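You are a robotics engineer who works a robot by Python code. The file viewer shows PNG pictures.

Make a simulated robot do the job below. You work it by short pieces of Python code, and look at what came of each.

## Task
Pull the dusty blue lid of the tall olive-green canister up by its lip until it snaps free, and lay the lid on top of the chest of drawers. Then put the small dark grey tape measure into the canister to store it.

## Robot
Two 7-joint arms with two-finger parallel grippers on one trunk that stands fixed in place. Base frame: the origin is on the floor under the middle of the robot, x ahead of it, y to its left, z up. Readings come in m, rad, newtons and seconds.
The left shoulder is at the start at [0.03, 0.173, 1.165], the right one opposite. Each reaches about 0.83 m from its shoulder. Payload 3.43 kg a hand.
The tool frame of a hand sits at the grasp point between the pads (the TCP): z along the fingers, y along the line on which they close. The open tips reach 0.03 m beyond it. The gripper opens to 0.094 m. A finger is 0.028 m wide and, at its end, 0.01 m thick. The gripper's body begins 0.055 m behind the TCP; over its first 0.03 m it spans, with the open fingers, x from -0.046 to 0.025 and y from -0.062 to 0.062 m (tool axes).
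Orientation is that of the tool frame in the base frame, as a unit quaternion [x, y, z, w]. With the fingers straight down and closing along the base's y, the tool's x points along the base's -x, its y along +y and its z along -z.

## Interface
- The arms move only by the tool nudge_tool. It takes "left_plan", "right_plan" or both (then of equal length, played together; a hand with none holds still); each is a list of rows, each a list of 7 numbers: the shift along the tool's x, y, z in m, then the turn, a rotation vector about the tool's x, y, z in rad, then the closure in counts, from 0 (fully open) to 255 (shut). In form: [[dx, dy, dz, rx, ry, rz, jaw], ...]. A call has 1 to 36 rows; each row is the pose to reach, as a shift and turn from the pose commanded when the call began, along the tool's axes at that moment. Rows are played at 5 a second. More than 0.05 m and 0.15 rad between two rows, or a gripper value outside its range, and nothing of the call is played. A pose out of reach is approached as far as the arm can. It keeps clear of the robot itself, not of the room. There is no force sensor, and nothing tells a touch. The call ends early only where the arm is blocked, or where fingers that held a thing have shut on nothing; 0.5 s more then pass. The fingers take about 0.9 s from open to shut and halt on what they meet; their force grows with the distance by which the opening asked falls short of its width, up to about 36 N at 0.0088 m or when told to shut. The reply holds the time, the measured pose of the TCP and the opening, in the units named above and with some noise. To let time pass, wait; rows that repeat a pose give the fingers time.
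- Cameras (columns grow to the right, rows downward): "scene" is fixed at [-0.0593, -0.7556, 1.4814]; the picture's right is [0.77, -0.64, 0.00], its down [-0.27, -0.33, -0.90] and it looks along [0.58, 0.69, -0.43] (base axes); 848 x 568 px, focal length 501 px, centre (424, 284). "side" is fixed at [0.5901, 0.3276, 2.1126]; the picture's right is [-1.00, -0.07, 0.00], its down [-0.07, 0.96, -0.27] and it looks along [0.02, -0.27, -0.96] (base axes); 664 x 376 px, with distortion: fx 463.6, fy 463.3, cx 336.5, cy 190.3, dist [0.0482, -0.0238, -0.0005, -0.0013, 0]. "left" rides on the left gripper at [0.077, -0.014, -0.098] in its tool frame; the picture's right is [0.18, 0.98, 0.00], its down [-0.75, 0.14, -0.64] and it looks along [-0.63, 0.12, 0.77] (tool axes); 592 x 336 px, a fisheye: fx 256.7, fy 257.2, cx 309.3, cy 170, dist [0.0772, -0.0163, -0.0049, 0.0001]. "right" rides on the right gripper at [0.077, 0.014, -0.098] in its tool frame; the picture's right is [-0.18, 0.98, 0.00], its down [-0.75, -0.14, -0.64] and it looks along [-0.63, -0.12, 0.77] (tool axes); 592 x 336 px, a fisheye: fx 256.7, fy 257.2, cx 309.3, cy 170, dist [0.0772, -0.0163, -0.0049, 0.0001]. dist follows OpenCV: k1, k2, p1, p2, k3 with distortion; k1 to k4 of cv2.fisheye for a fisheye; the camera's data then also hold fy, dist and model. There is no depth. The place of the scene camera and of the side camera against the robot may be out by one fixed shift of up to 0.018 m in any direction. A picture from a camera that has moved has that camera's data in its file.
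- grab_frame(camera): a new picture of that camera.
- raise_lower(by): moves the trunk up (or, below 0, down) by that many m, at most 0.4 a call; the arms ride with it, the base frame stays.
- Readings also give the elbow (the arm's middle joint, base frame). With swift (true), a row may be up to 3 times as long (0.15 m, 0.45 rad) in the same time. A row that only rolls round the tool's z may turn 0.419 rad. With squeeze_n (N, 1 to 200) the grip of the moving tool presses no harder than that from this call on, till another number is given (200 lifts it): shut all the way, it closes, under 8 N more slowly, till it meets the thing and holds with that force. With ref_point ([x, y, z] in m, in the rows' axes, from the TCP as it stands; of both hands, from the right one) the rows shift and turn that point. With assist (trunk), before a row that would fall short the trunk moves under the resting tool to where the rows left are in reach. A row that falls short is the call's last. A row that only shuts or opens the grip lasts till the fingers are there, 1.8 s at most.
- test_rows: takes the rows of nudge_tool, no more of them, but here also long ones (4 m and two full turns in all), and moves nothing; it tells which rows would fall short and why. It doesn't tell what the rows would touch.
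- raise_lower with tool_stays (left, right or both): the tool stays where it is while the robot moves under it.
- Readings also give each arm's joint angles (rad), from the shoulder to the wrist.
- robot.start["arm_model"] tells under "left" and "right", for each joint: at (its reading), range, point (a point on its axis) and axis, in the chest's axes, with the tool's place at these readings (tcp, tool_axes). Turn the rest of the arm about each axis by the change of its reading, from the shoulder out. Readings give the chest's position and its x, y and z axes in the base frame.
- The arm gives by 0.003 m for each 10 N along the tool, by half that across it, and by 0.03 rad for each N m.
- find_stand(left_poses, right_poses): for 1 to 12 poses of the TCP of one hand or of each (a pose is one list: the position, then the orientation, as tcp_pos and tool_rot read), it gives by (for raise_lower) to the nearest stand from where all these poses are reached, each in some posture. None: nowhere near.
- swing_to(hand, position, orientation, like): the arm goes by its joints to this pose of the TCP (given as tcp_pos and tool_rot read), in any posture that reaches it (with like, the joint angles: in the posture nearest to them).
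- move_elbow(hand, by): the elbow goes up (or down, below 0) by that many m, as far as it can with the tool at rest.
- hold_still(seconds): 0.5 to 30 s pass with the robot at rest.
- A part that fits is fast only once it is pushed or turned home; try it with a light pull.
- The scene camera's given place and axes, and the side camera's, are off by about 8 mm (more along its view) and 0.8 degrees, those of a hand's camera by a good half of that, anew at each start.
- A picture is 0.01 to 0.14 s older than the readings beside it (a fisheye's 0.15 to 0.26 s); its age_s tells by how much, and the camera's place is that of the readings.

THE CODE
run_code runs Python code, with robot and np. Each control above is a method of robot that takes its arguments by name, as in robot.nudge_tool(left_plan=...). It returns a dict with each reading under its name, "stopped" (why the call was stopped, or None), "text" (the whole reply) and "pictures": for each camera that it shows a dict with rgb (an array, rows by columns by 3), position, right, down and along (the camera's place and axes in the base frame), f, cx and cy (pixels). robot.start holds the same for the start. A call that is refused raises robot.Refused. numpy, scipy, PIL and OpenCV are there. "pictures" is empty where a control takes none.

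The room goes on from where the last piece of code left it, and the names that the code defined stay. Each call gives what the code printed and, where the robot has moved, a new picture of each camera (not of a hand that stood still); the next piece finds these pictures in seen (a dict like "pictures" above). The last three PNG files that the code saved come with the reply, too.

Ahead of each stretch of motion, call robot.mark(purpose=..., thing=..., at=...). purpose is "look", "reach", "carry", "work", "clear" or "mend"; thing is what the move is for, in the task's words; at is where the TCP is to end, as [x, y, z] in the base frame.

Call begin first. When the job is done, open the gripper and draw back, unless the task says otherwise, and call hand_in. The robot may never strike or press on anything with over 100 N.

Request:
begin()

```text
The code runs in /workdir/runs/start0.
t: 0.0
left_tcp_pos: [0.4277, 0.2484, 1.3835]
left_tool_rot: [0.0, 1.0, 0.0, 0.0]
left_gripper_width: 0.0939
left_joint angles: [-0.218, 0.319, -0.056, 0.927, -0.351, 1.936, 0.045]
left_elbow: [0.162, 0.2488, 1.4519]
right_tcp_pos: [0.3486, -0.099, 1.4156]
right_tool_rot: [0.0, 1.0, 0.0, 0.0]
right_gripper_width: 0.094
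right_joint angles: [-0.552, 0.23, 0.087, 1.131, -0.326, 1.977, 0.538]
right_elbow: [0.1213, -0.2234, 1.4724]
trunk travel left (down, up): [-0.281, 0.129]
chest position: [-0.0009, -0.0008, 1.1642]
chest axes: [[1.0, 0.0, 0.0], [0.0, 1.0, 0.0], [0.0, 0.0, 1.0]]
at 0 s; pictures: scene, right, left, side
```

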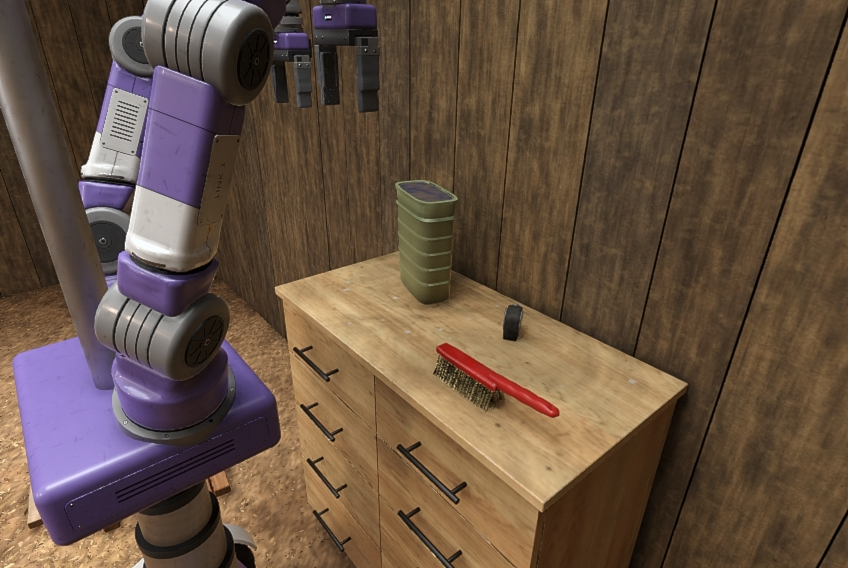

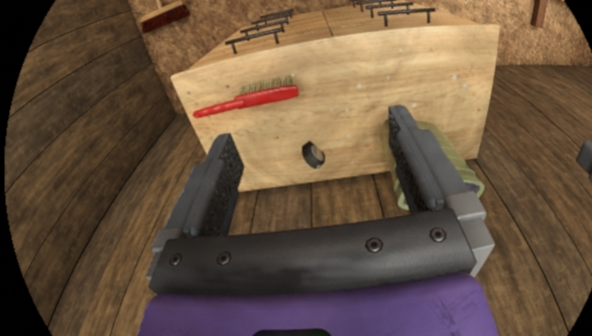

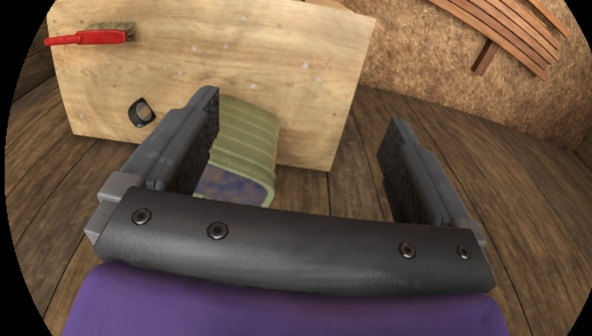

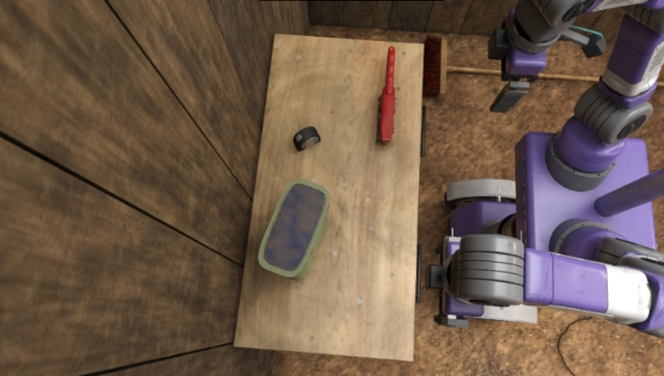

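```python
import cv2, json
from PIL import Image
P=robot.start['pictures']
for k,v in P.items():
    print(k,{a:b for a,b in v.items() if a!='rgb'})
print({k:v for k,v in robot.start.items() if k not in('pictures',)})
def crop(p,box,s,name):
    im=Image.fromarray(p['rgb']).crop(box); im=im.resize((im.width*s,im.height*s),Image.BICUBIC); im.save(name)
crop(P['scene'],(370,160,490,320),6,'a.png')
crop(P['side'],(240,110,360,300),6,'b.png')
crop(P['left'],(110,70,310,230),5,'c.png')
```

```text
scene {'position': array([-0.0593, -0.7556,  1.4814]), 'right': array([ 0.7676, -0.6409,  0.    ]), 'down': array([-0.2745, -0.3288, -0.9036]), 'along': array([ 0.5791,  0.6936, -0.4284]), 'f': 501.4, 'cx': 424.0, 'cy': 284.0, 'age_s': 0.068}
right {'position': array([ 0.2736, -0.0836,  1.5125]), 'right': array([1.849e-01, 9.827e-01, 6.000e-04]), 'down': array([ 0.7527, -0.1421,  0.6428]), 'along': array([ 0.6319, -0.1184, -0.766 ]), 'f': 256.7, 'cx': 309.3, 'cy': 170.0, 'fy': 257.2, 'dist': array([ 0.0772, -0.0163, -0.0049,  0.0001]), 'model': 'fisheye', 'age_s': 0.191}
left {'position': array([0.3517, 0.2344, 1.4801]), 'right': array([-1.820e-01,  9.833e-01,  4.000e-04]), 'down': array([0.7544, 0.1394, 0.6415]), 'along': array([ 0.6307,  0.117 , -0.7672]), 'f': 256.7, 'cx': 309.3, 'cy': 170.0, 'fy': 257.2, 'dist': array([ 0.0772, -0.0163, -0.0049,  0.0001]), 'model': 'fisheye', 'age_s': 0.159}
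side {'position': array([0.5901, 0.3276, 2.1126]), 'right': array([-0.9975, -0.0702,  0.    ]), 'down': array([-0.0677,  0.9613, -0.2669]), 'along': array([ 0.0187, -0.2663, -0.9637]), 'f': 463.6, 'cx': 336.5, 'cy': 190.3, 'fy': 463.3, 'dist': array([ 0.0482, -0.0238, -0.0005, -0.0013,  0.    ]), 'model': 'radial', 'age_s': 0.088}
{'stopped': None, 'text': 't: 0.0\nleft_tcp_pos: [0.4277, 0.2484, 1.3835]\nleft_tool_rot: [0.0, 1.0, 0.0, 0.0]\nleft_gripper_width: 0.0939\nleft_joint angles: [-0.218, 0.319, -0.056, 0.927, -0.351, 1.936, 0.045]\nleft_elbow: [0.162, 0.2488, 1.4519]\nright_tcp_pos: [0.3486, -0.099, 1.4156]\nright_tool_rot: [0.0, 1.0, 0.0, 0.0]\nright_gripper_width: 0.094\nright_joint angles: [-0.552, 0.23, 0.087, 1.131, -0.326, 1.977, 0.538]\nright_elbow: [0.1213, -0.2234, 1.4724]\ntrunk travel left (down, up): [-0.281, 0.129]\nchest position: [-0.0009, -0.0008, 1.1642]\nchest axes: [[1.0, 0.0, 0.0], [0.0, 1.0, 0.0], [0.0, 0.0, 1.0]]', 't': 0.0, 'left_tcp_pos': [0.4277, 0.2484, 1.3835], 'left_tool_rot': [0.0, 1.0, 0.0, 0.0], 'left_gripper_width': 0.0939, 'left_joint angles': [-0.218, 0.319, -0.056, 0.927, -0.351, 1.936, 0.045], 'left_elbow': [0.162, 0.2488, 1.4519], 'right_tcp_pos': [0.3486, -0.099, 1.4156], 'right_tool_rot': [0.0, 1.0, 0.0, 0.0], 'right_gripper_width': 0.094, 'right_joint angles': [-0.552, 0.23, 0.087, 1.131, -0.326, 1.977, 0.538], 'right_elbow': [0.1213, -0.2234, 1.4724], 'trunk travel left (down, up)': [-0.281, 0.129], 'chest position': [-0.0009, -0.0008, 1.1642], 'chest axes': [[1.0, 0.0, 0.0], [0.0, 1.0, 0.0], [0.0, 0.0, 1.0]], 'arm_model': {'left': {'at': [-0.21886, 0.3194, -0.05515, 0.92625, -0.35168, 1.93487, 0.04608], 'range': [[-2.25147, 2.25147], [-1.46608, 2.05949], [-2.56563, 2.56563], [0.03491, 2.56563], [-2.86234, 2.86234], [-2.00713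, 2.00713], [-3.00197, 3.00197]], 'point': [[0.03, 0.1192, -0.1485], [0.03, 0.1734, 0.0], [0.0596, 0.1987, 0.0885], [0.1621, 0.2489, 0.2865], [0.2397, 0.2576, 0.3515], [0.4286, 0.2489, 0.4236], [0.4286, 0.2489, 0.3536]], 'axis': [[0.0, 0.3429, 0.9394], [0.2171, 0.917, -0.3347], [-0.3065, -0.2615, -0.9153], [0.1657, 0.9322, -0.3219], [-0.9335, 0.0429, -0.3562], [0.046, 0.9989, 0.0], [0.0, 0.0, 1.0]], 'slides': [False, False, False, False, False, False, False], 'tcp': [0.4286, 0.2489, 0.2186], 'tool_axes': [[-1.0, -0.0001, 0.0], [-0.0001, 1.0, 0.0], [0.0, 0.0, -1.0]]}, 'right': {'at': [-0.551, 0.22986, 0.08779, 1.13045, -0.3262, 1.97693, 0.53809], 'range': [[-2.25147, 2.25147], [-1.46608, 2.05949], [-2.56563, 2.56563], [0.03491, 2.56563], [-2.86234, 2.86234], [-2.00713, 2.00713], [-3.00197, 3.00197]], 'point': [[0.03, -0.1192, -0.1485], [0.03, -0.1734, 0.0], [0.0488, -0.1949, 0.0924], [0.1203, -0.2228, 0.3076], [0.1898, -0.1945, 0.3761], [0.3494, -0.0993, 0.4561], [0.3494, -0.0993, 0.3861]], 'axis': [[0.0, 0.3429, -0.9394], [-0.5235, 0.8004, 0.2922], [0.1941, -0.2219, 0.9556], [-0.5943, 0.7484, 0.2945], [0.7888, 0.4708, 0.3952], [-0.5126, 0.8587, 0.0001], [0.0001, 0.0001, -1.0]], 'slides': [False, False, False, False, False, False, False], 'tcp': [0.3494, -0.0992, 0.2511], 'tool_axes': [[-1.0, -0.0001, -0.0001], [-0.0001, 1.0, 0.0001], [0.0001, 0.0001, -1.0]]}}}
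at 0 s; pictures: a.png, b.png, c.png
```

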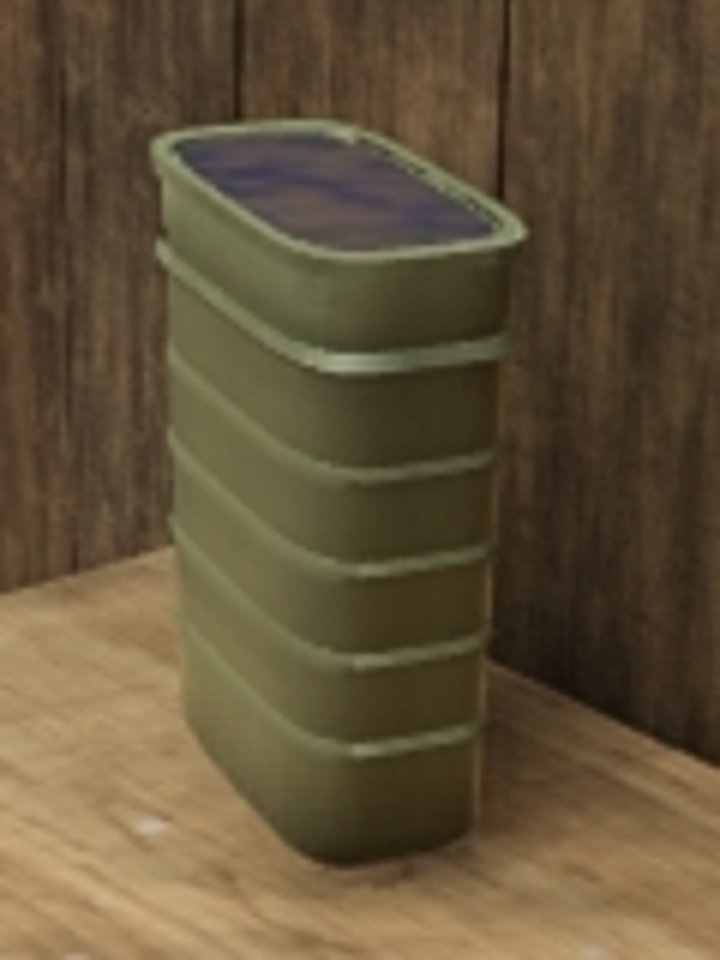

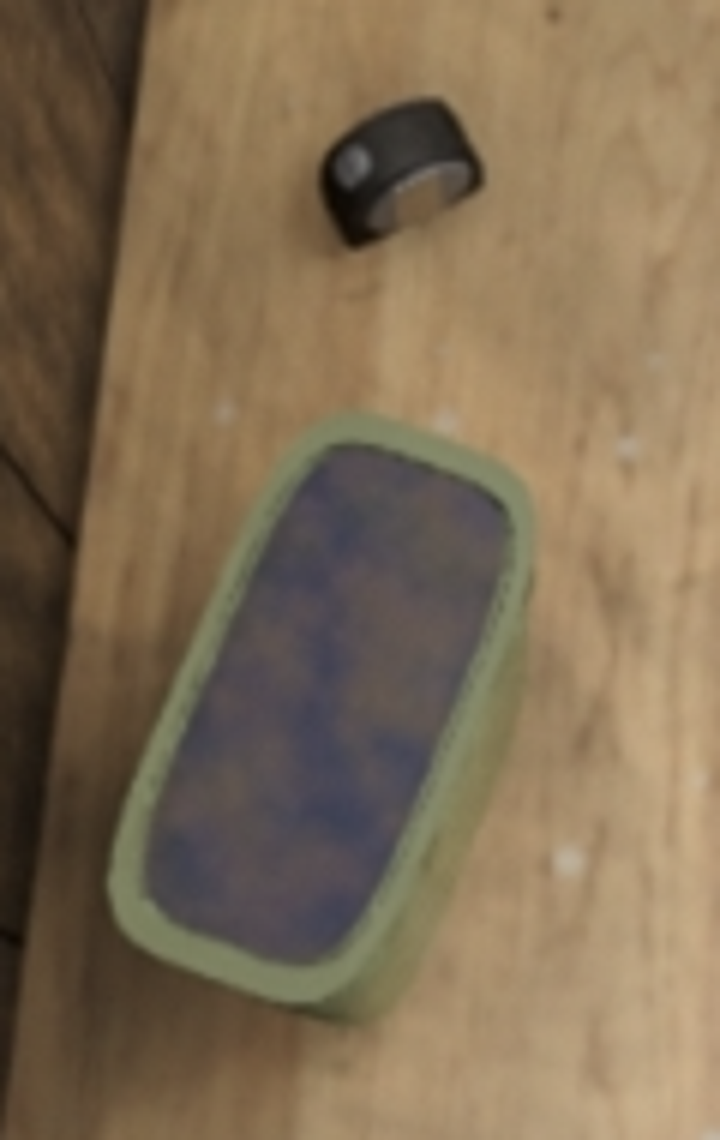

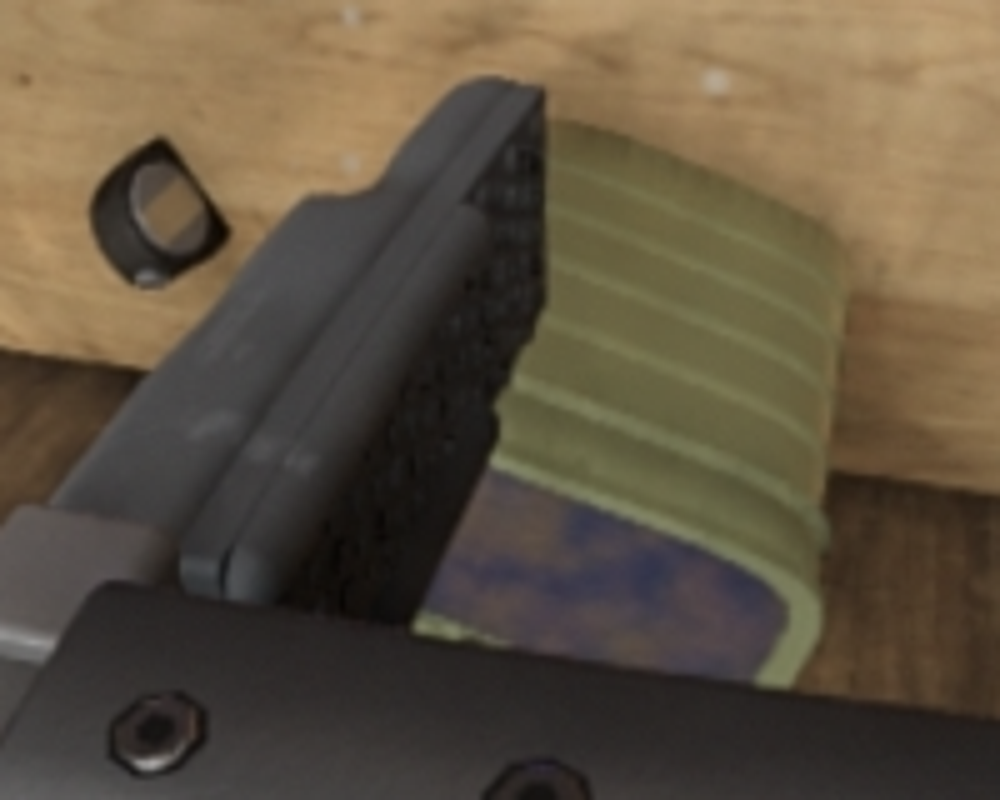

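```python
from scipy.spatial.transform import Rotation as R
from scipy.optimize import least_squares
def KD(p):
    return np.array([[p['f'],0,p['cx']],[0,p.get('fy',p['f']),p['cy']],[0,0,1.]]), np.array(p.get('dist',np.zeros(5)),float)
def Rc(p): return np.array([p['right'],p['down'],p['along']]).T
def ray(p,uv):
    K,D=KD(p); pt=np.array(uv,float).reshape(1,1,2)
    n=(cv2.fisheye.undistortPoints(pt,K,D) if p.get('model')=='fisheye' else cv2.undistortPoints(pt,K,D)).ravel()
    d=Rc(p)@np.array([n[0],n[1],1]); return np.array(p['position']),d/np.linalg.norm(d)
def proj(p,X):
    K,D=KD(p); X=np.atleast_2d(np.array(X,float)); c=(X-p['position'])@Rc(p)
    c=c.reshape(-1,1,3)
    if p.get('model')=='fisheye': u,_=cv2.fisheye.projectPoints(c,np.zeros(3),np.zeros(3),K,D)
    else: u,_=cv2.projectPoints(c,np.zeros(3),np.zeros(3),K,D)
    return u.reshape(-1,2)
def onz(p,uv,z):
    o,d=ray(p,uv); return o+d*(z-o[2])/d[2]
def tri(obs):
    A=np.zeros((3,3));b=np.zeros(3);rs=[ray(p,uv) for p,uv in obs]
    for o,d in rs:
        M=np.eye(3)-np.outer(d,d);A+=M;b+=M@o
    X=np.linalg.solve(A,b)
    return X.round(4),[round(float(np.linalg.norm(np.cross(X-o,d))),4) for o,d in rs]
def avg(cam,n=6):
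    ps=[robot.grab_frame(camera=cam)['pictures'][cam] for i in range(n)]
    p=dict(ps[-1]); p['rgb']=np.mean([q['rgb'].astype(float) for q in ps],0).round().astype(np.uint8); return p
A0={c:avg(c) for c in ['scene','side','left','right']}
sc,sd,lf,rt=[A0[c] for c in ['scene','side','left','right']]
print('front left',tri([(sc,(275,288)),(sd,(413.5,360.5)),(lf,(376,18)),(rt,(499,26))]))
print('front right',tri([(sc,(543,504)),(sd,(424,44)),(rt,(171,76))]))
print('back right',tri([(sc,(688,384)),(sd,(275,34))]))
print('back left',tri([(sd,(234,345)),(lf,(338,171)),(rt,(478,158))]))
print('tape',tri([(sc,(513,322)),(sd,(307,138)),(lf,(141,112)),(rt,(313,154))]))
print('lid',tri([(sc,(426,191)),(sd,(294,228))]))
crop(sd,(220,20,440,376),3,'a.png');crop(sc,(260,160,700,520),3,'b.png');crop(rt,(150,0,520,230),4,'c.png')
```

```text
front left (array([0.3957, 0.3951, 0.9029]), [0.009, 0.0158, 0.0119, 0.0132])
front right (array([ 0.3924, -0.4738,  0.9006]), [0.002, 0.0054, 0.0053])
back right (array([ 0.8301, -0.4771,  0.8983]), [0.0002, 0.0002])
back left (array([0.8432, 0.4093, 0.8777]), [0.0022, 0.0087, 0.0082])
tape (array([ 0.6972, -0.1489,  0.933 ]), [0.0058, 0.0104, 0.0102, 0.0035])
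lid (array([0.6951, 0.1496, 1.1676]), [0.0059, 0.0059])
at 0 s; pictures: a.png, b.png, c.png
```

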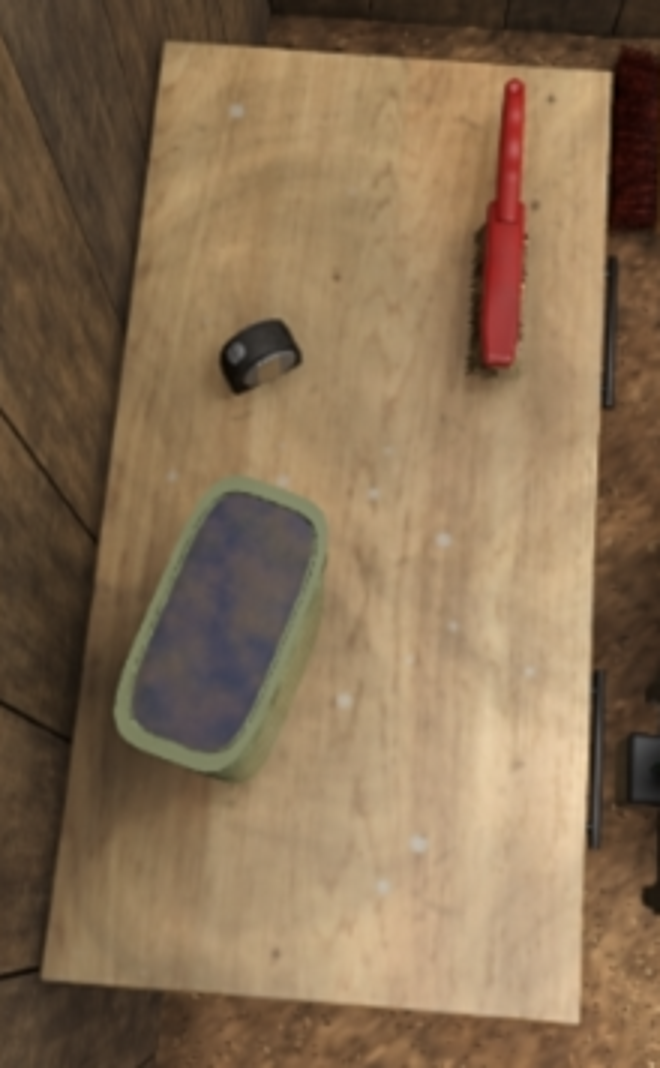

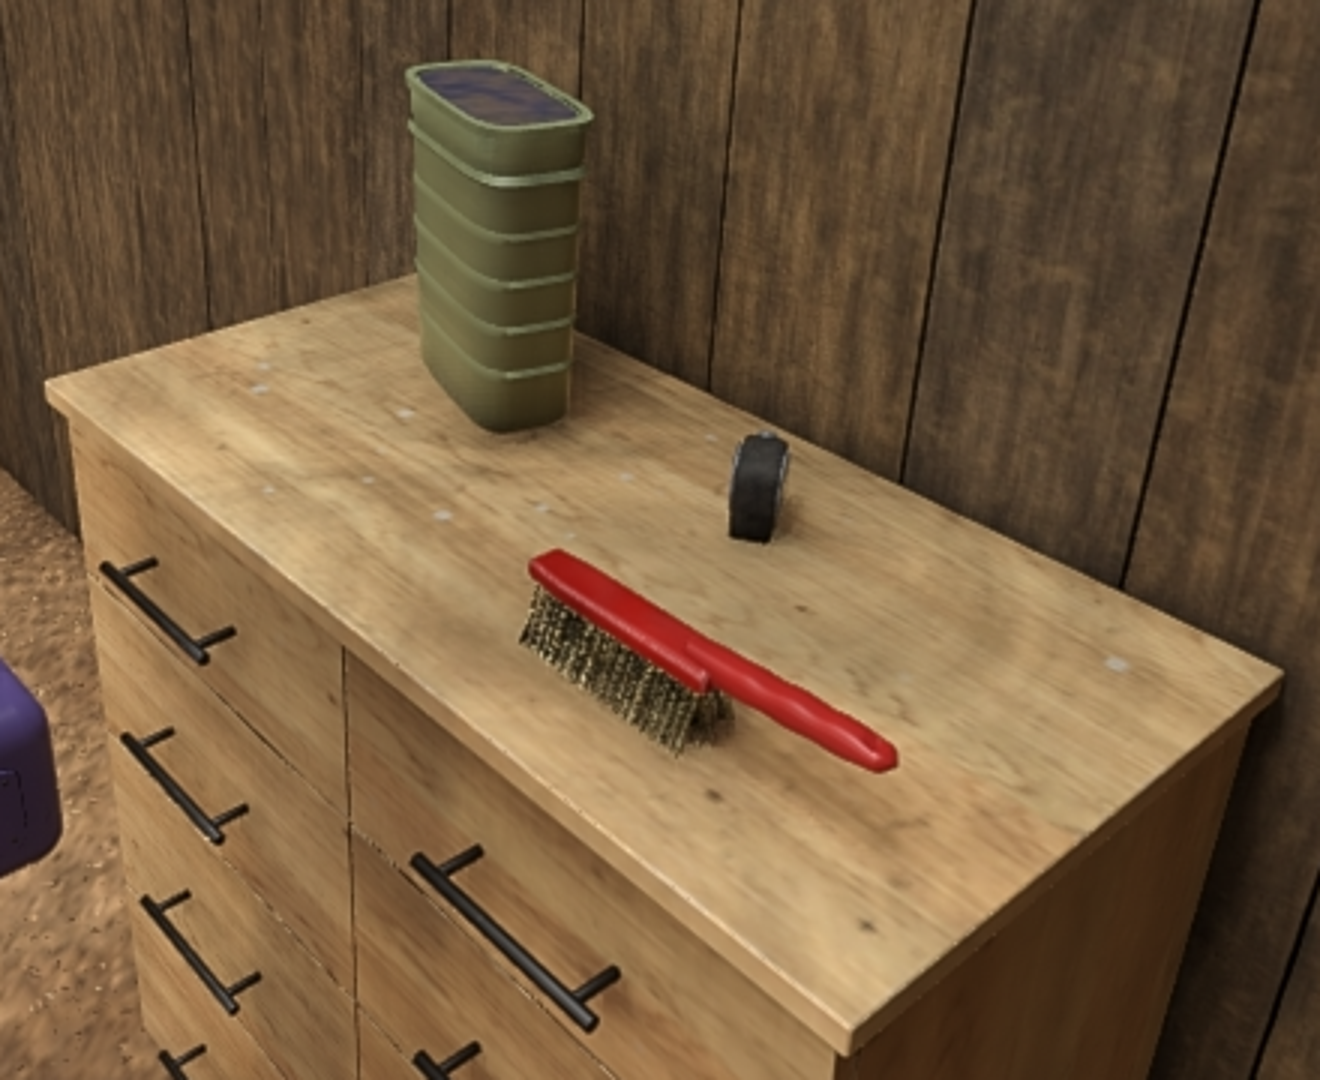

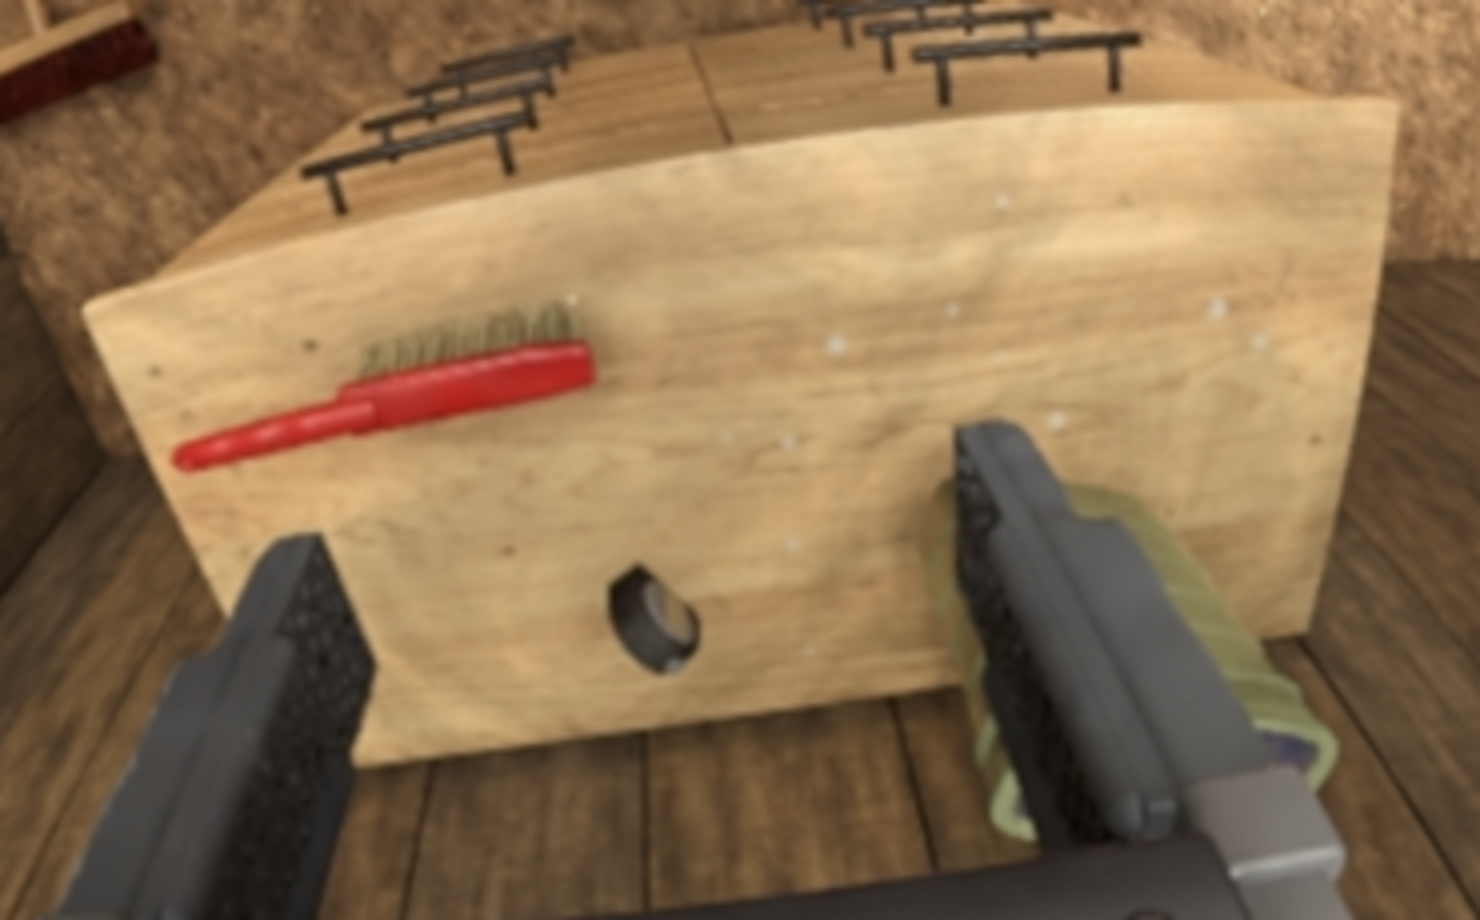

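```python
crop(lf,(30,0,390,220),4,'a.png');crop(sc,(250,0,400,130),6,'b.png');crop(sd,(400,0,664,376),3,'c.png')
```

```text
at 0 s; pictures: a.png, b.png, c.png
```

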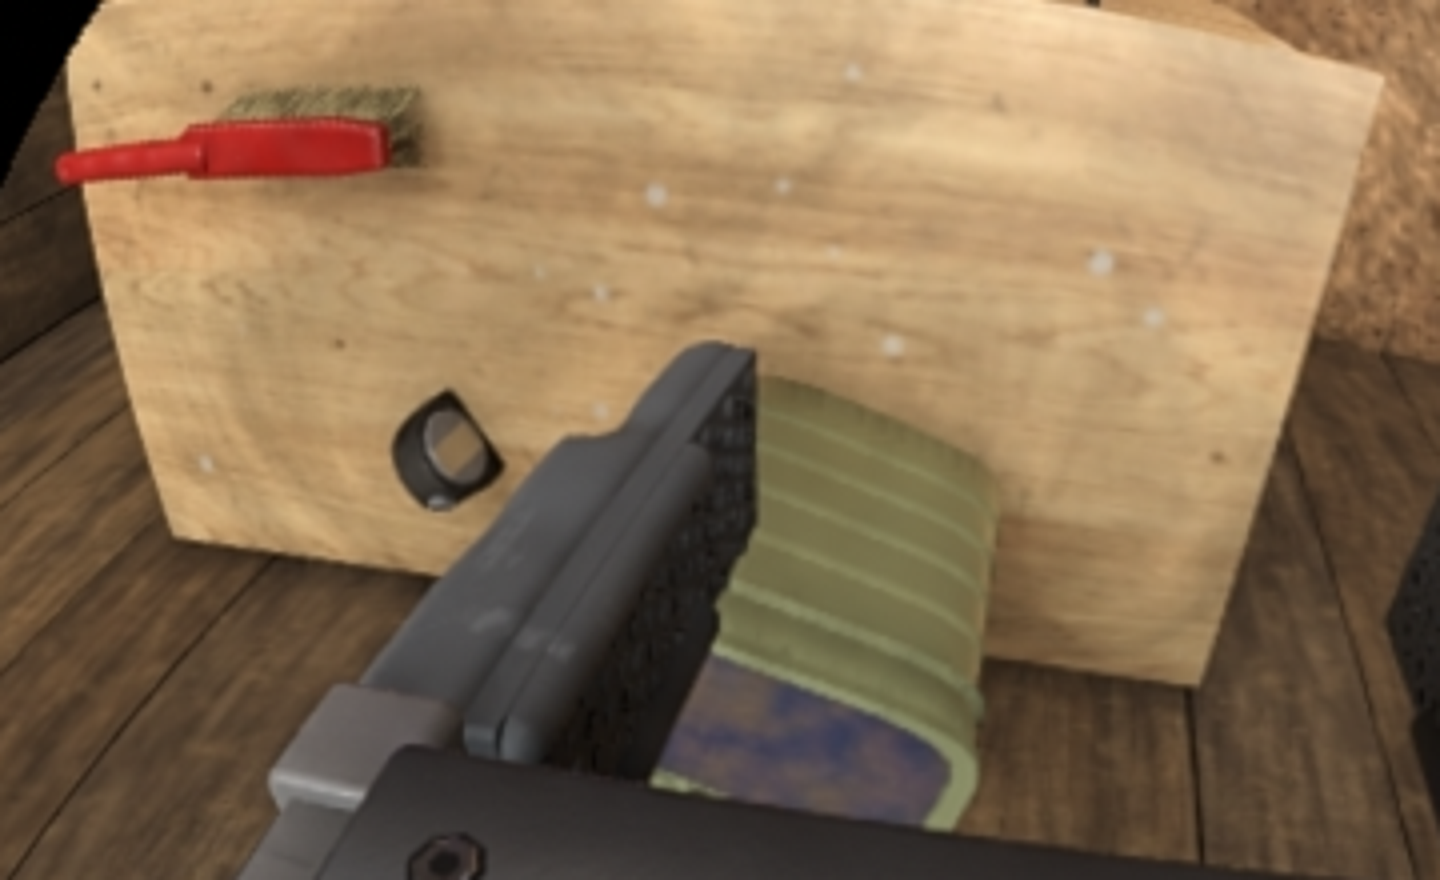

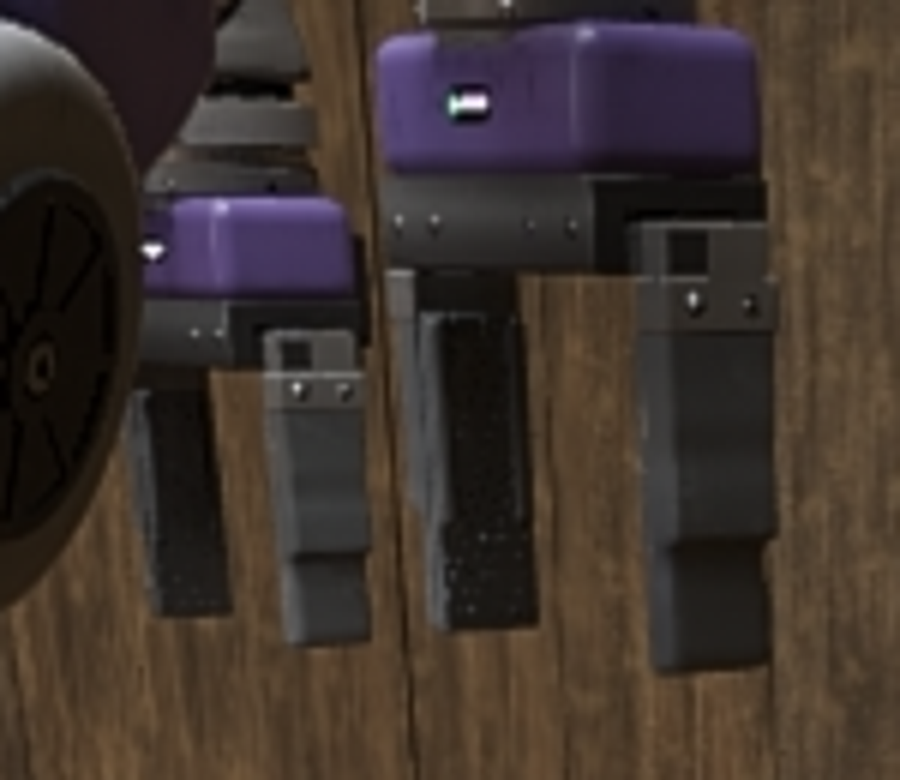

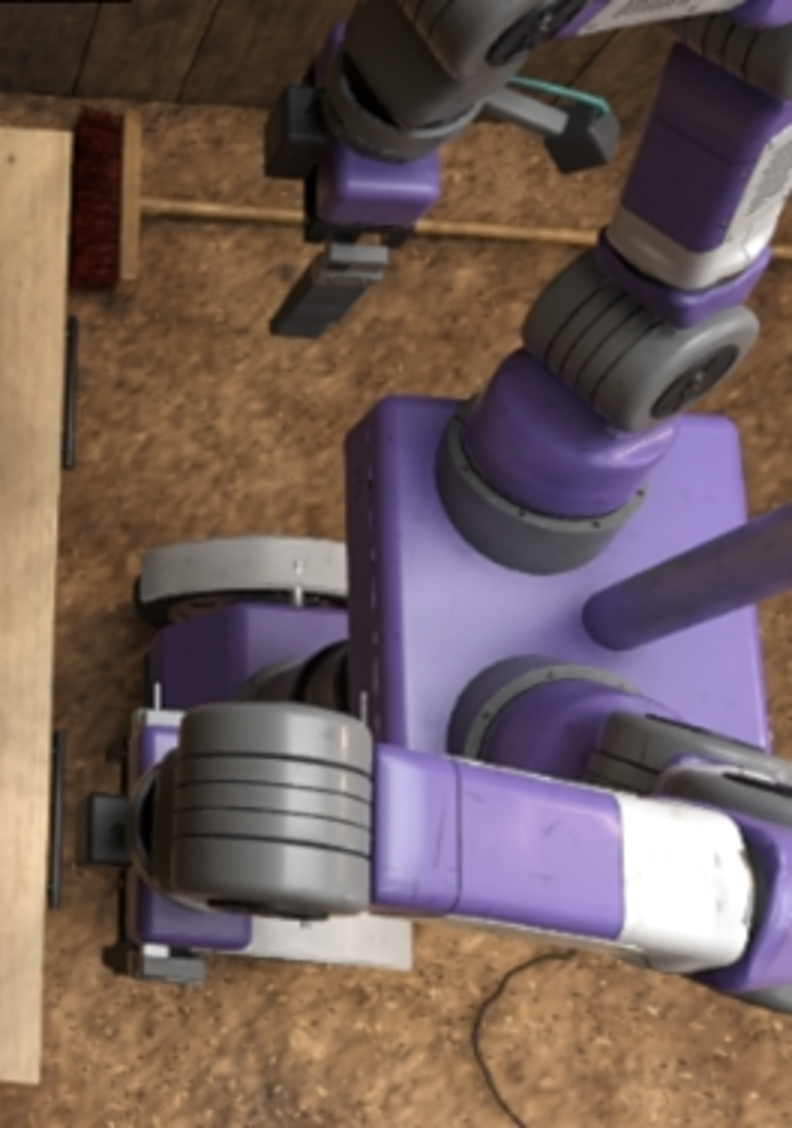

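```python
def cp(off,s): return lambda x,y:(off[0]+(x+.5)/s-.5,off[1]+(y+.5)/s-.5)
fS=cp((220,20),3);fC=cp((260,160),3);fR=cp((150,0),4);fL=cp((30,0),4)
M={'S1':dict(side=fS(237,111),scene=fC(1116,664),left=fL(206,464)),
'S2':dict(side=fS(443,540),scene=fC(443,515),right=fR(836,345),left=fL(656,194)),
'S3':dict(side=fS(374,493),scene=fC(541,508),right=fR(788,440),left=fL(601,293)),
'S4':dict(side=fS(344,701),scene=fC(407,413),right=fR(1057,421),left=fL(892,346)),
'S5':dict(side=fS(418,844),scene=fC(260,388),right=fR(1217,308),left=fL(1101,263)),
'S6':dict(side=fS(383,886),scene=fC(264,367),right=fR(1260,342),left=fL(1152,318)),
'S7':dict(side=fS(453,626),scene=fC(368,480),right=fR(952,310),left=fL(783,185)),
'S8':dict(side=fS(529,672),scene=fC(268,489),right=fR(1002,201),left=fL(853,71)),
'S9':dict(side=fS(283,481),scene=fC(627,477),right=fR(793,545),left=fL(601,411)),
'S10':dict(side=fS(172,476),scene=fC(711,437),right=fR(810,651)),
'K1':dict(side=fS(337,276),scene=fC(802,609),right=fR(508,550),left=fL(339,344)),
'K2':dict(side=fS(535,205),scene=fC(713,795),right=fR(310,345),left=fL(207,87)),
'K3':dict(side=fS(551,99),scene=fC(866,924),right=fR(155,371),left=fL(98,86)),
'K4':dict(side=fS(276,954),scene=fC(305,322),right=fR(1316,440),left=fL(1217,457)),
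'FL':dict(side=fS(580,1023),scene=fC(45,382),right=fR(1397,105),left=fL(1384,76)),
'FR':dict(side=fS(612,72),scene=fC(851,1031),right=fR(83,309)),
'BR':dict(side=fS(165,42),scene=fC(1284,671),left=fL(174,537)),
'BL':dict(side=fS(42,979),right=fR(1309,633),left=fL(1199,686))}
fB=cp((250,0),6);fD=cp((400,0),3)
Lp=np.array([0.4277,0.2482,1.3831]);Rp=np.array([0.3486,-0.0995,1.4154])
ANCH=[('scene',Rp+[0,.047,-.03],fB(494,628)),('scene',Rp+[0,-.056,-.03],fB(720,669)),('scene',Lp+[0,.047,-.03],fB(196,615)),('scene',Lp+[0,-.056,-.03],fB(336,645)),
('side',Rp+[0,.056,-.03],fD(294,335))]
HA=[('left',Lp,-1,fL(755,350),fL(757,525)),('left',Lp,1,(392,118),(377,154)),('right',Rp,-1,fR(320,535),fR(376,665)),('right',Rp,1,fR(955,428),fR(957,570))]
cams=['scene','side','left','right']
def corr(p,c):
    q=dict(p);Rm=Rc(p);Rn=Rm@R.from_rotvec(c[3:6]).as_matrix()
    q['position']=np.array(p['position'])+Rm@c[:3];q['right'],q['down'],q['along']=Rn.T;return q
names=list(M)
def res(x):
    C={c:corr(A0[c],x[6*i:6*i+6]) for i,c in enumerate(cams)};z=x[24];hw=x[25];r=[]
    for j,n in enumerate(names):
        X=[x[26+2*j],x[27+2*j],z]
        for c,uv in M[n].items(): r+=list((proj(C[c],X)[0]-uv)/.5)
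    for c,X,uv in ANCH: r+=list((proj(C[c],X)[0]-uv)/1.)
    for c,X,s,u1,u2 in HA:
        r+=list((proj(C[c],X+[-hw,s*.047,-.03])[0]-u1)/2.);r+=list((proj(C[c],X+[hw,s*.047,-.03])[0]-u2)/2.)
    for i,c in enumerate(cams):
        r+=list(x[6*i:6*i+3]/(.011 if i<2 else .003))+list(x[6*i+3:6*i+6]/(.01 if i<2 else .006))
    return np.array(r)
x0=np.r_[np.zeros(24),.9,.014,np.concatenate([onz(sd,M[n]['side'],.9)[:2] for n in names])]
s=least_squares(res,x0,x_scale=.01)
print(s.cost,len(s.fun));print(s.x[:24].reshape(4,6).round(4),s.x[24:26]);print(s.fun[-50:].round(1))
cov=np.linalg.inv(s.jac.T@s.jac);print(np.sqrt(np.diag(cov))[24:34])
CC={c:s.x[6*i:6*i+6] for i,c in enumerate(cams)};ZT=s.x[24]
MK={n:np.array([s.x[26+2*j],s.x[27+2*j],ZT]) for j,n in enumerate(names)}
for n in names:print(n,MK[n].round(4))
sc,sd,lf,rt=[corr(A0[c],CC[c]) for c in cams]
crop(sc,(385,170,470,315),9,'a.png');crop(sd,(250,170,340,290),10,'b.png');crop(lf,(180,85,290,215),9,'c.png')
```

```text
24.317964817111847 184
[[ 0.0047  0.0123 -0.0139 -0.0107  0.0038 -0.0108]
 [ 0.0017 -0.0121  0.0173  0.0003 -0.003  -0.0055]
 [ 0.0019  0.0037  0.0069 -0.0001  0.0052 -0.0028]
 [-0.0016 -0.0031 -0.0063  0.0009 -0.0043  0.0002]] [0.88260407 0.01289697]
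[ 0.1 -0.3  0.1 -0.1 -0.2 -0.2 -0.7 -0.4 -0.2 -0.5  0.8  0.8  0.6 -0.3
 -0.4 -0.1 -0.4  0.2  0.  -0.6  0.1 -0.5 -0.4 -0.4 -0.4  0.4  0.4  1.1
 -1.3 -1.1  0.4 -1.1  0.2 -1.1  1.6  0.  -0.3 -0.6  0.6  1.2  2.3 -0.
  0.9 -0.5 -0.5 -1.  -2.1  0.2 -0.7  0. ]
[0.00299138 0.00048312 0.0030345  0.00332599 0.00169027 0.00140344
 0.00194542 0.00156399 0.00202157 0.00141237]
S1 [ 0.7592 -0.424   0.8826]
S2 [ 0.5314 -0.0052  0.8826]
S3 [ 0.5965 -0.044   0.8826]
S4 [0.6099 0.1459 0.8826]
S5 [0.5372 0.2627 0.8826]
S6 [0.5647 0.2991 0.8826]
S7 [0.5182 0.073  0.8826]
S8 [0.449  0.1087 0.8826]
S9 [ 0.6809 -0.0499  0.8826]
S10 [ 0.782  -0.0465  0.8826]
K1 [ 0.6473 -0.2557  0.8826]
K2 [ 0.463  -0.3437  0.8826]
K3 [ 0.4527 -0.4595  0.8826]
K4 [0.6492 0.36   0.8826]
FL [0.3969 0.3939 0.8826]
FR [ 0.3941 -0.4955  0.8826]
BR [ 0.8379 -0.4962  0.8826]
BL [0.8401 0.3937 0.8826]
at 0 s; pictures: a.png, b.png, c.png
```

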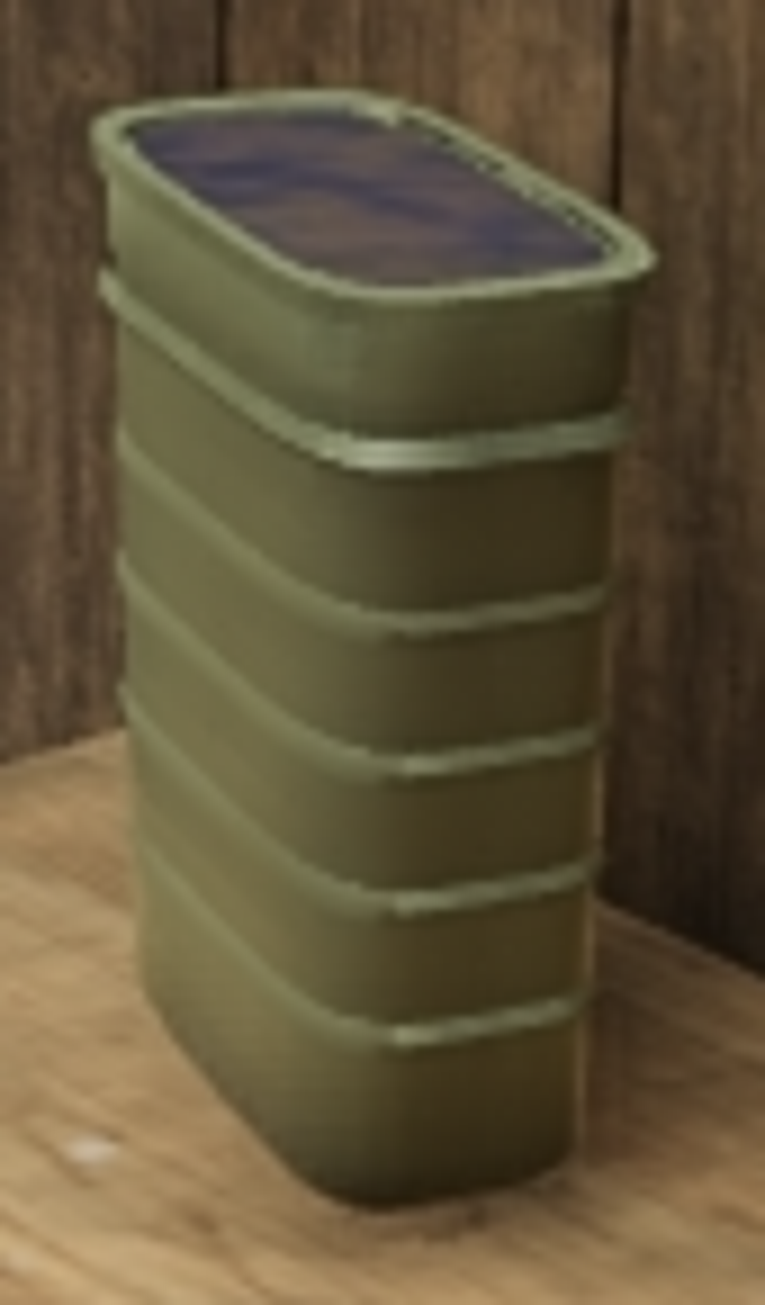

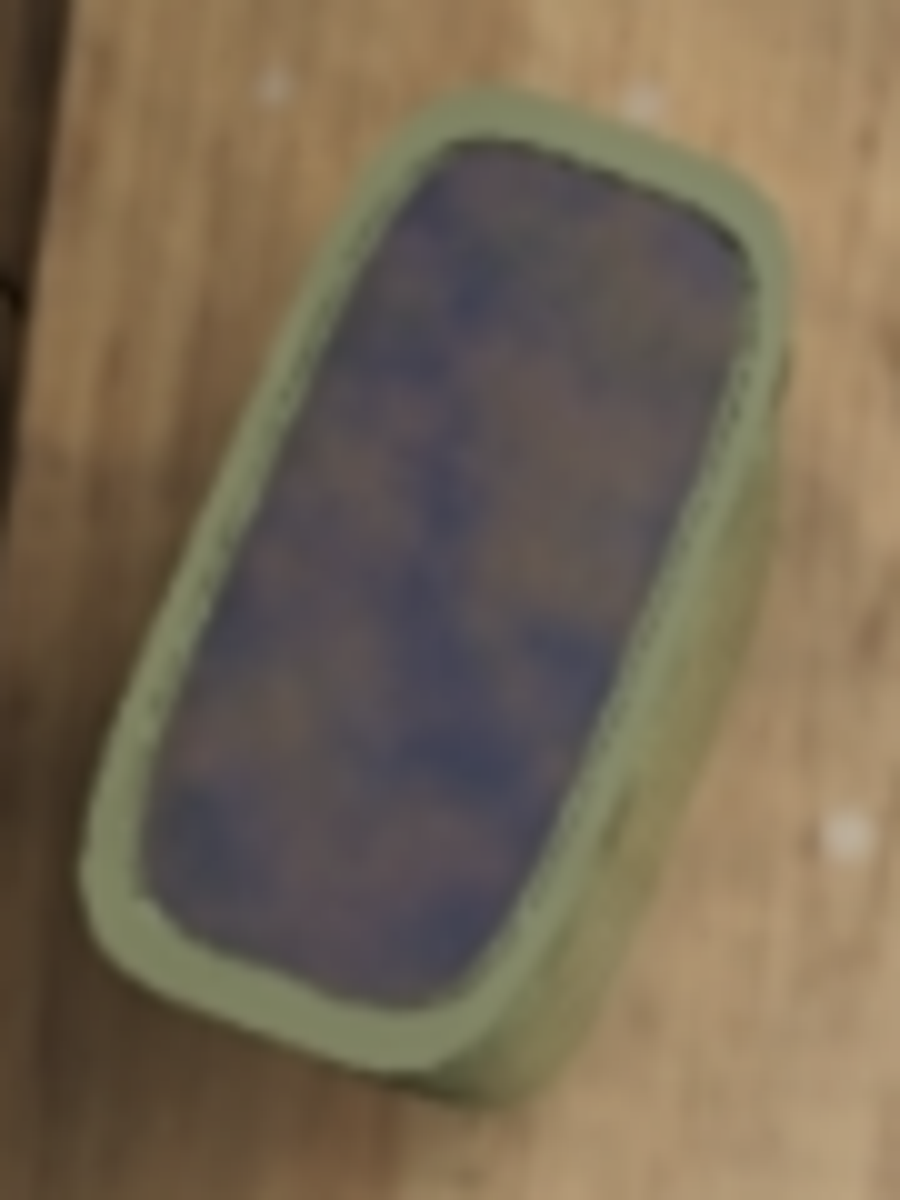

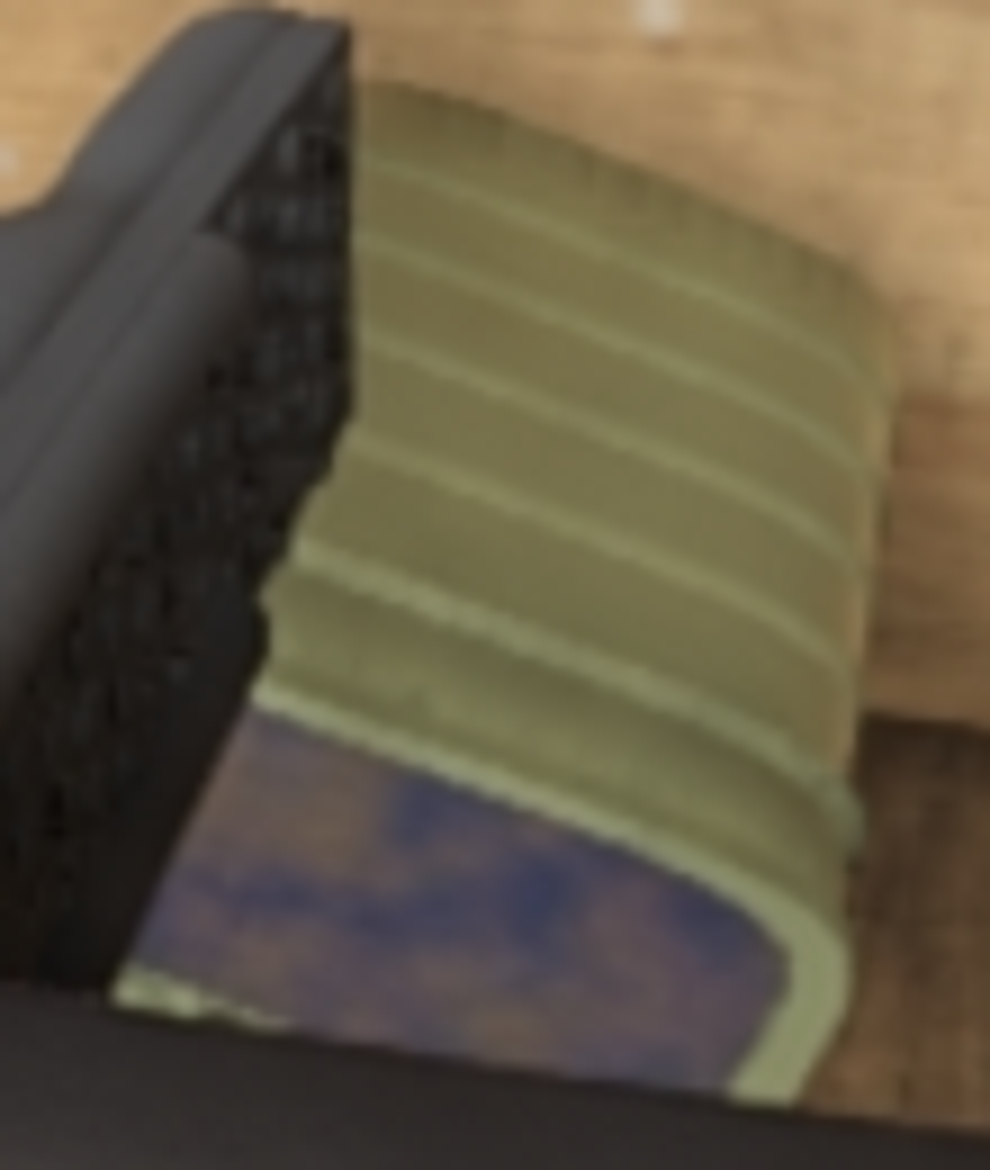

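```python
gC=cp((385,170),9);gS=cp((250,170),10);gL=cp((180,85),9)
ptsS=[gS(*a) for a in [(480,86),(560,97),(650,133),(730,172),(780,215),(793,280),(778,370),(735,500),(670,650),(600,810),(540,935),(490,1020),(410,1073),(330,1057),(240,1025),(150,990),(95,935),(80,870),(100,770),(150,650),(210,505),(280,345),(345,200),(410,115)]]
ptsC=[gC(*a) for a in [(90,135),(120,106),(200,95),(300,89),(380,92),(440,115),(520,165),(600,213),(657,258),(620,280),(520,293),(400,302),(320,293),(240,252),(160,197)]]
ptsL=[gL(*a) for a in [(260,682),(400,730),(600,805),(750,872),(820,915),(850,975),(830,1040),(800,1095)]]
def outline(cx,cy,yaw,a,b,n,z,N=400):
    t=np.linspace(0,2*np.pi,N);c,s=np.cos(t),np.sin(t);r=(abs(c)**n+abs(s)**n)**(-1/n)
    u,v=a*r*c,b*r*s
    return np.c_[cx+u*np.cos(yaw)-v*np.sin(yaw),cy+u*np.sin(yaw)+v*np.cos(yaw),np.full(N,z)]
def dist2poly(U,pts):
    out=[];a=U[:-1];d=U[1:]-a
    for q in pts:
        t=np.clip(((q-a)*d).sum(1)/(d*d).sum(1),0,1);out.append(np.min(np.linalg.norm(a+t[:,None]*d-q,axis=1)))
    return out
def r2(x):
    O=outline(*x);return np.r_[dist2poly(proj(sd,O),np.array(ptsS)),dist2poly(proj(sc,O),np.array(ptsC)),dist2poly(proj(lf,O),np.array(ptsL))]
s2=least_squares(r2,[.69,.14,1.25,.095,.05,4,1.15],x_scale=[.01,.01,.1,.01,.01,1,.01]);print(s2.x.round(4),s2.fun.round(1))
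LID=s2.x
def overlay(p,box,s,curves,name):
    im=np.array(Image.fromarray(p['rgb']).crop(box).resize(((box[2]-box[0])*s,(box[3]-box[1])*s),Image.BICUBIC))
    for i,O in enumerate(curves):
        U=(proj(p,O)-box[:2]+.5)*s-.5
        cv2.polylines(im,[U.round().astype(np.int32)],False,[(255,0,0),(0,255,255),(255,255,0),(255,0,255),(255,255,255)][i%5],1,cv2.LINE_AA)
    Image.fromarray(im).save(name)
cx,cy,yaw,a,b,n,z=LID
cur=[outline(*LID),outline(cx,cy,yaw,a-.003,b-.003,n,z-.04),outline(cx,cy,yaw,a-.012,b-.009,n,ZT)]
overlay(sc,(385,170,470,315),9,cur,'a.png');overlay(sd,(250,170,340,290),10,cur,'b.png');overlay(lf,(180,85,290,215),9,cur,'c.png')
```

```text
[0.6933 0.1327 1.2789 0.1024 0.0506 4.5884 1.1505] [0.  0.3 0.  0.5 0.2 0.1 0.1 0.4 0.1 0.6 0.9 0.5 0.2 0.5 0.3 0.  0.4 0.
 0.1 0.4 0.2 0.2 0.3 0.2 0.5 0.4 0.5 0.2 0.5 0.4 0.1 0.2 0.4 0.  0.  0.1
 0.3 0.5 0.6 0.3 0.3 0.4 0.2 0.4 0.1 0.3 0.6]
at 0 s; pictures: a.png, b.png, c.png
```

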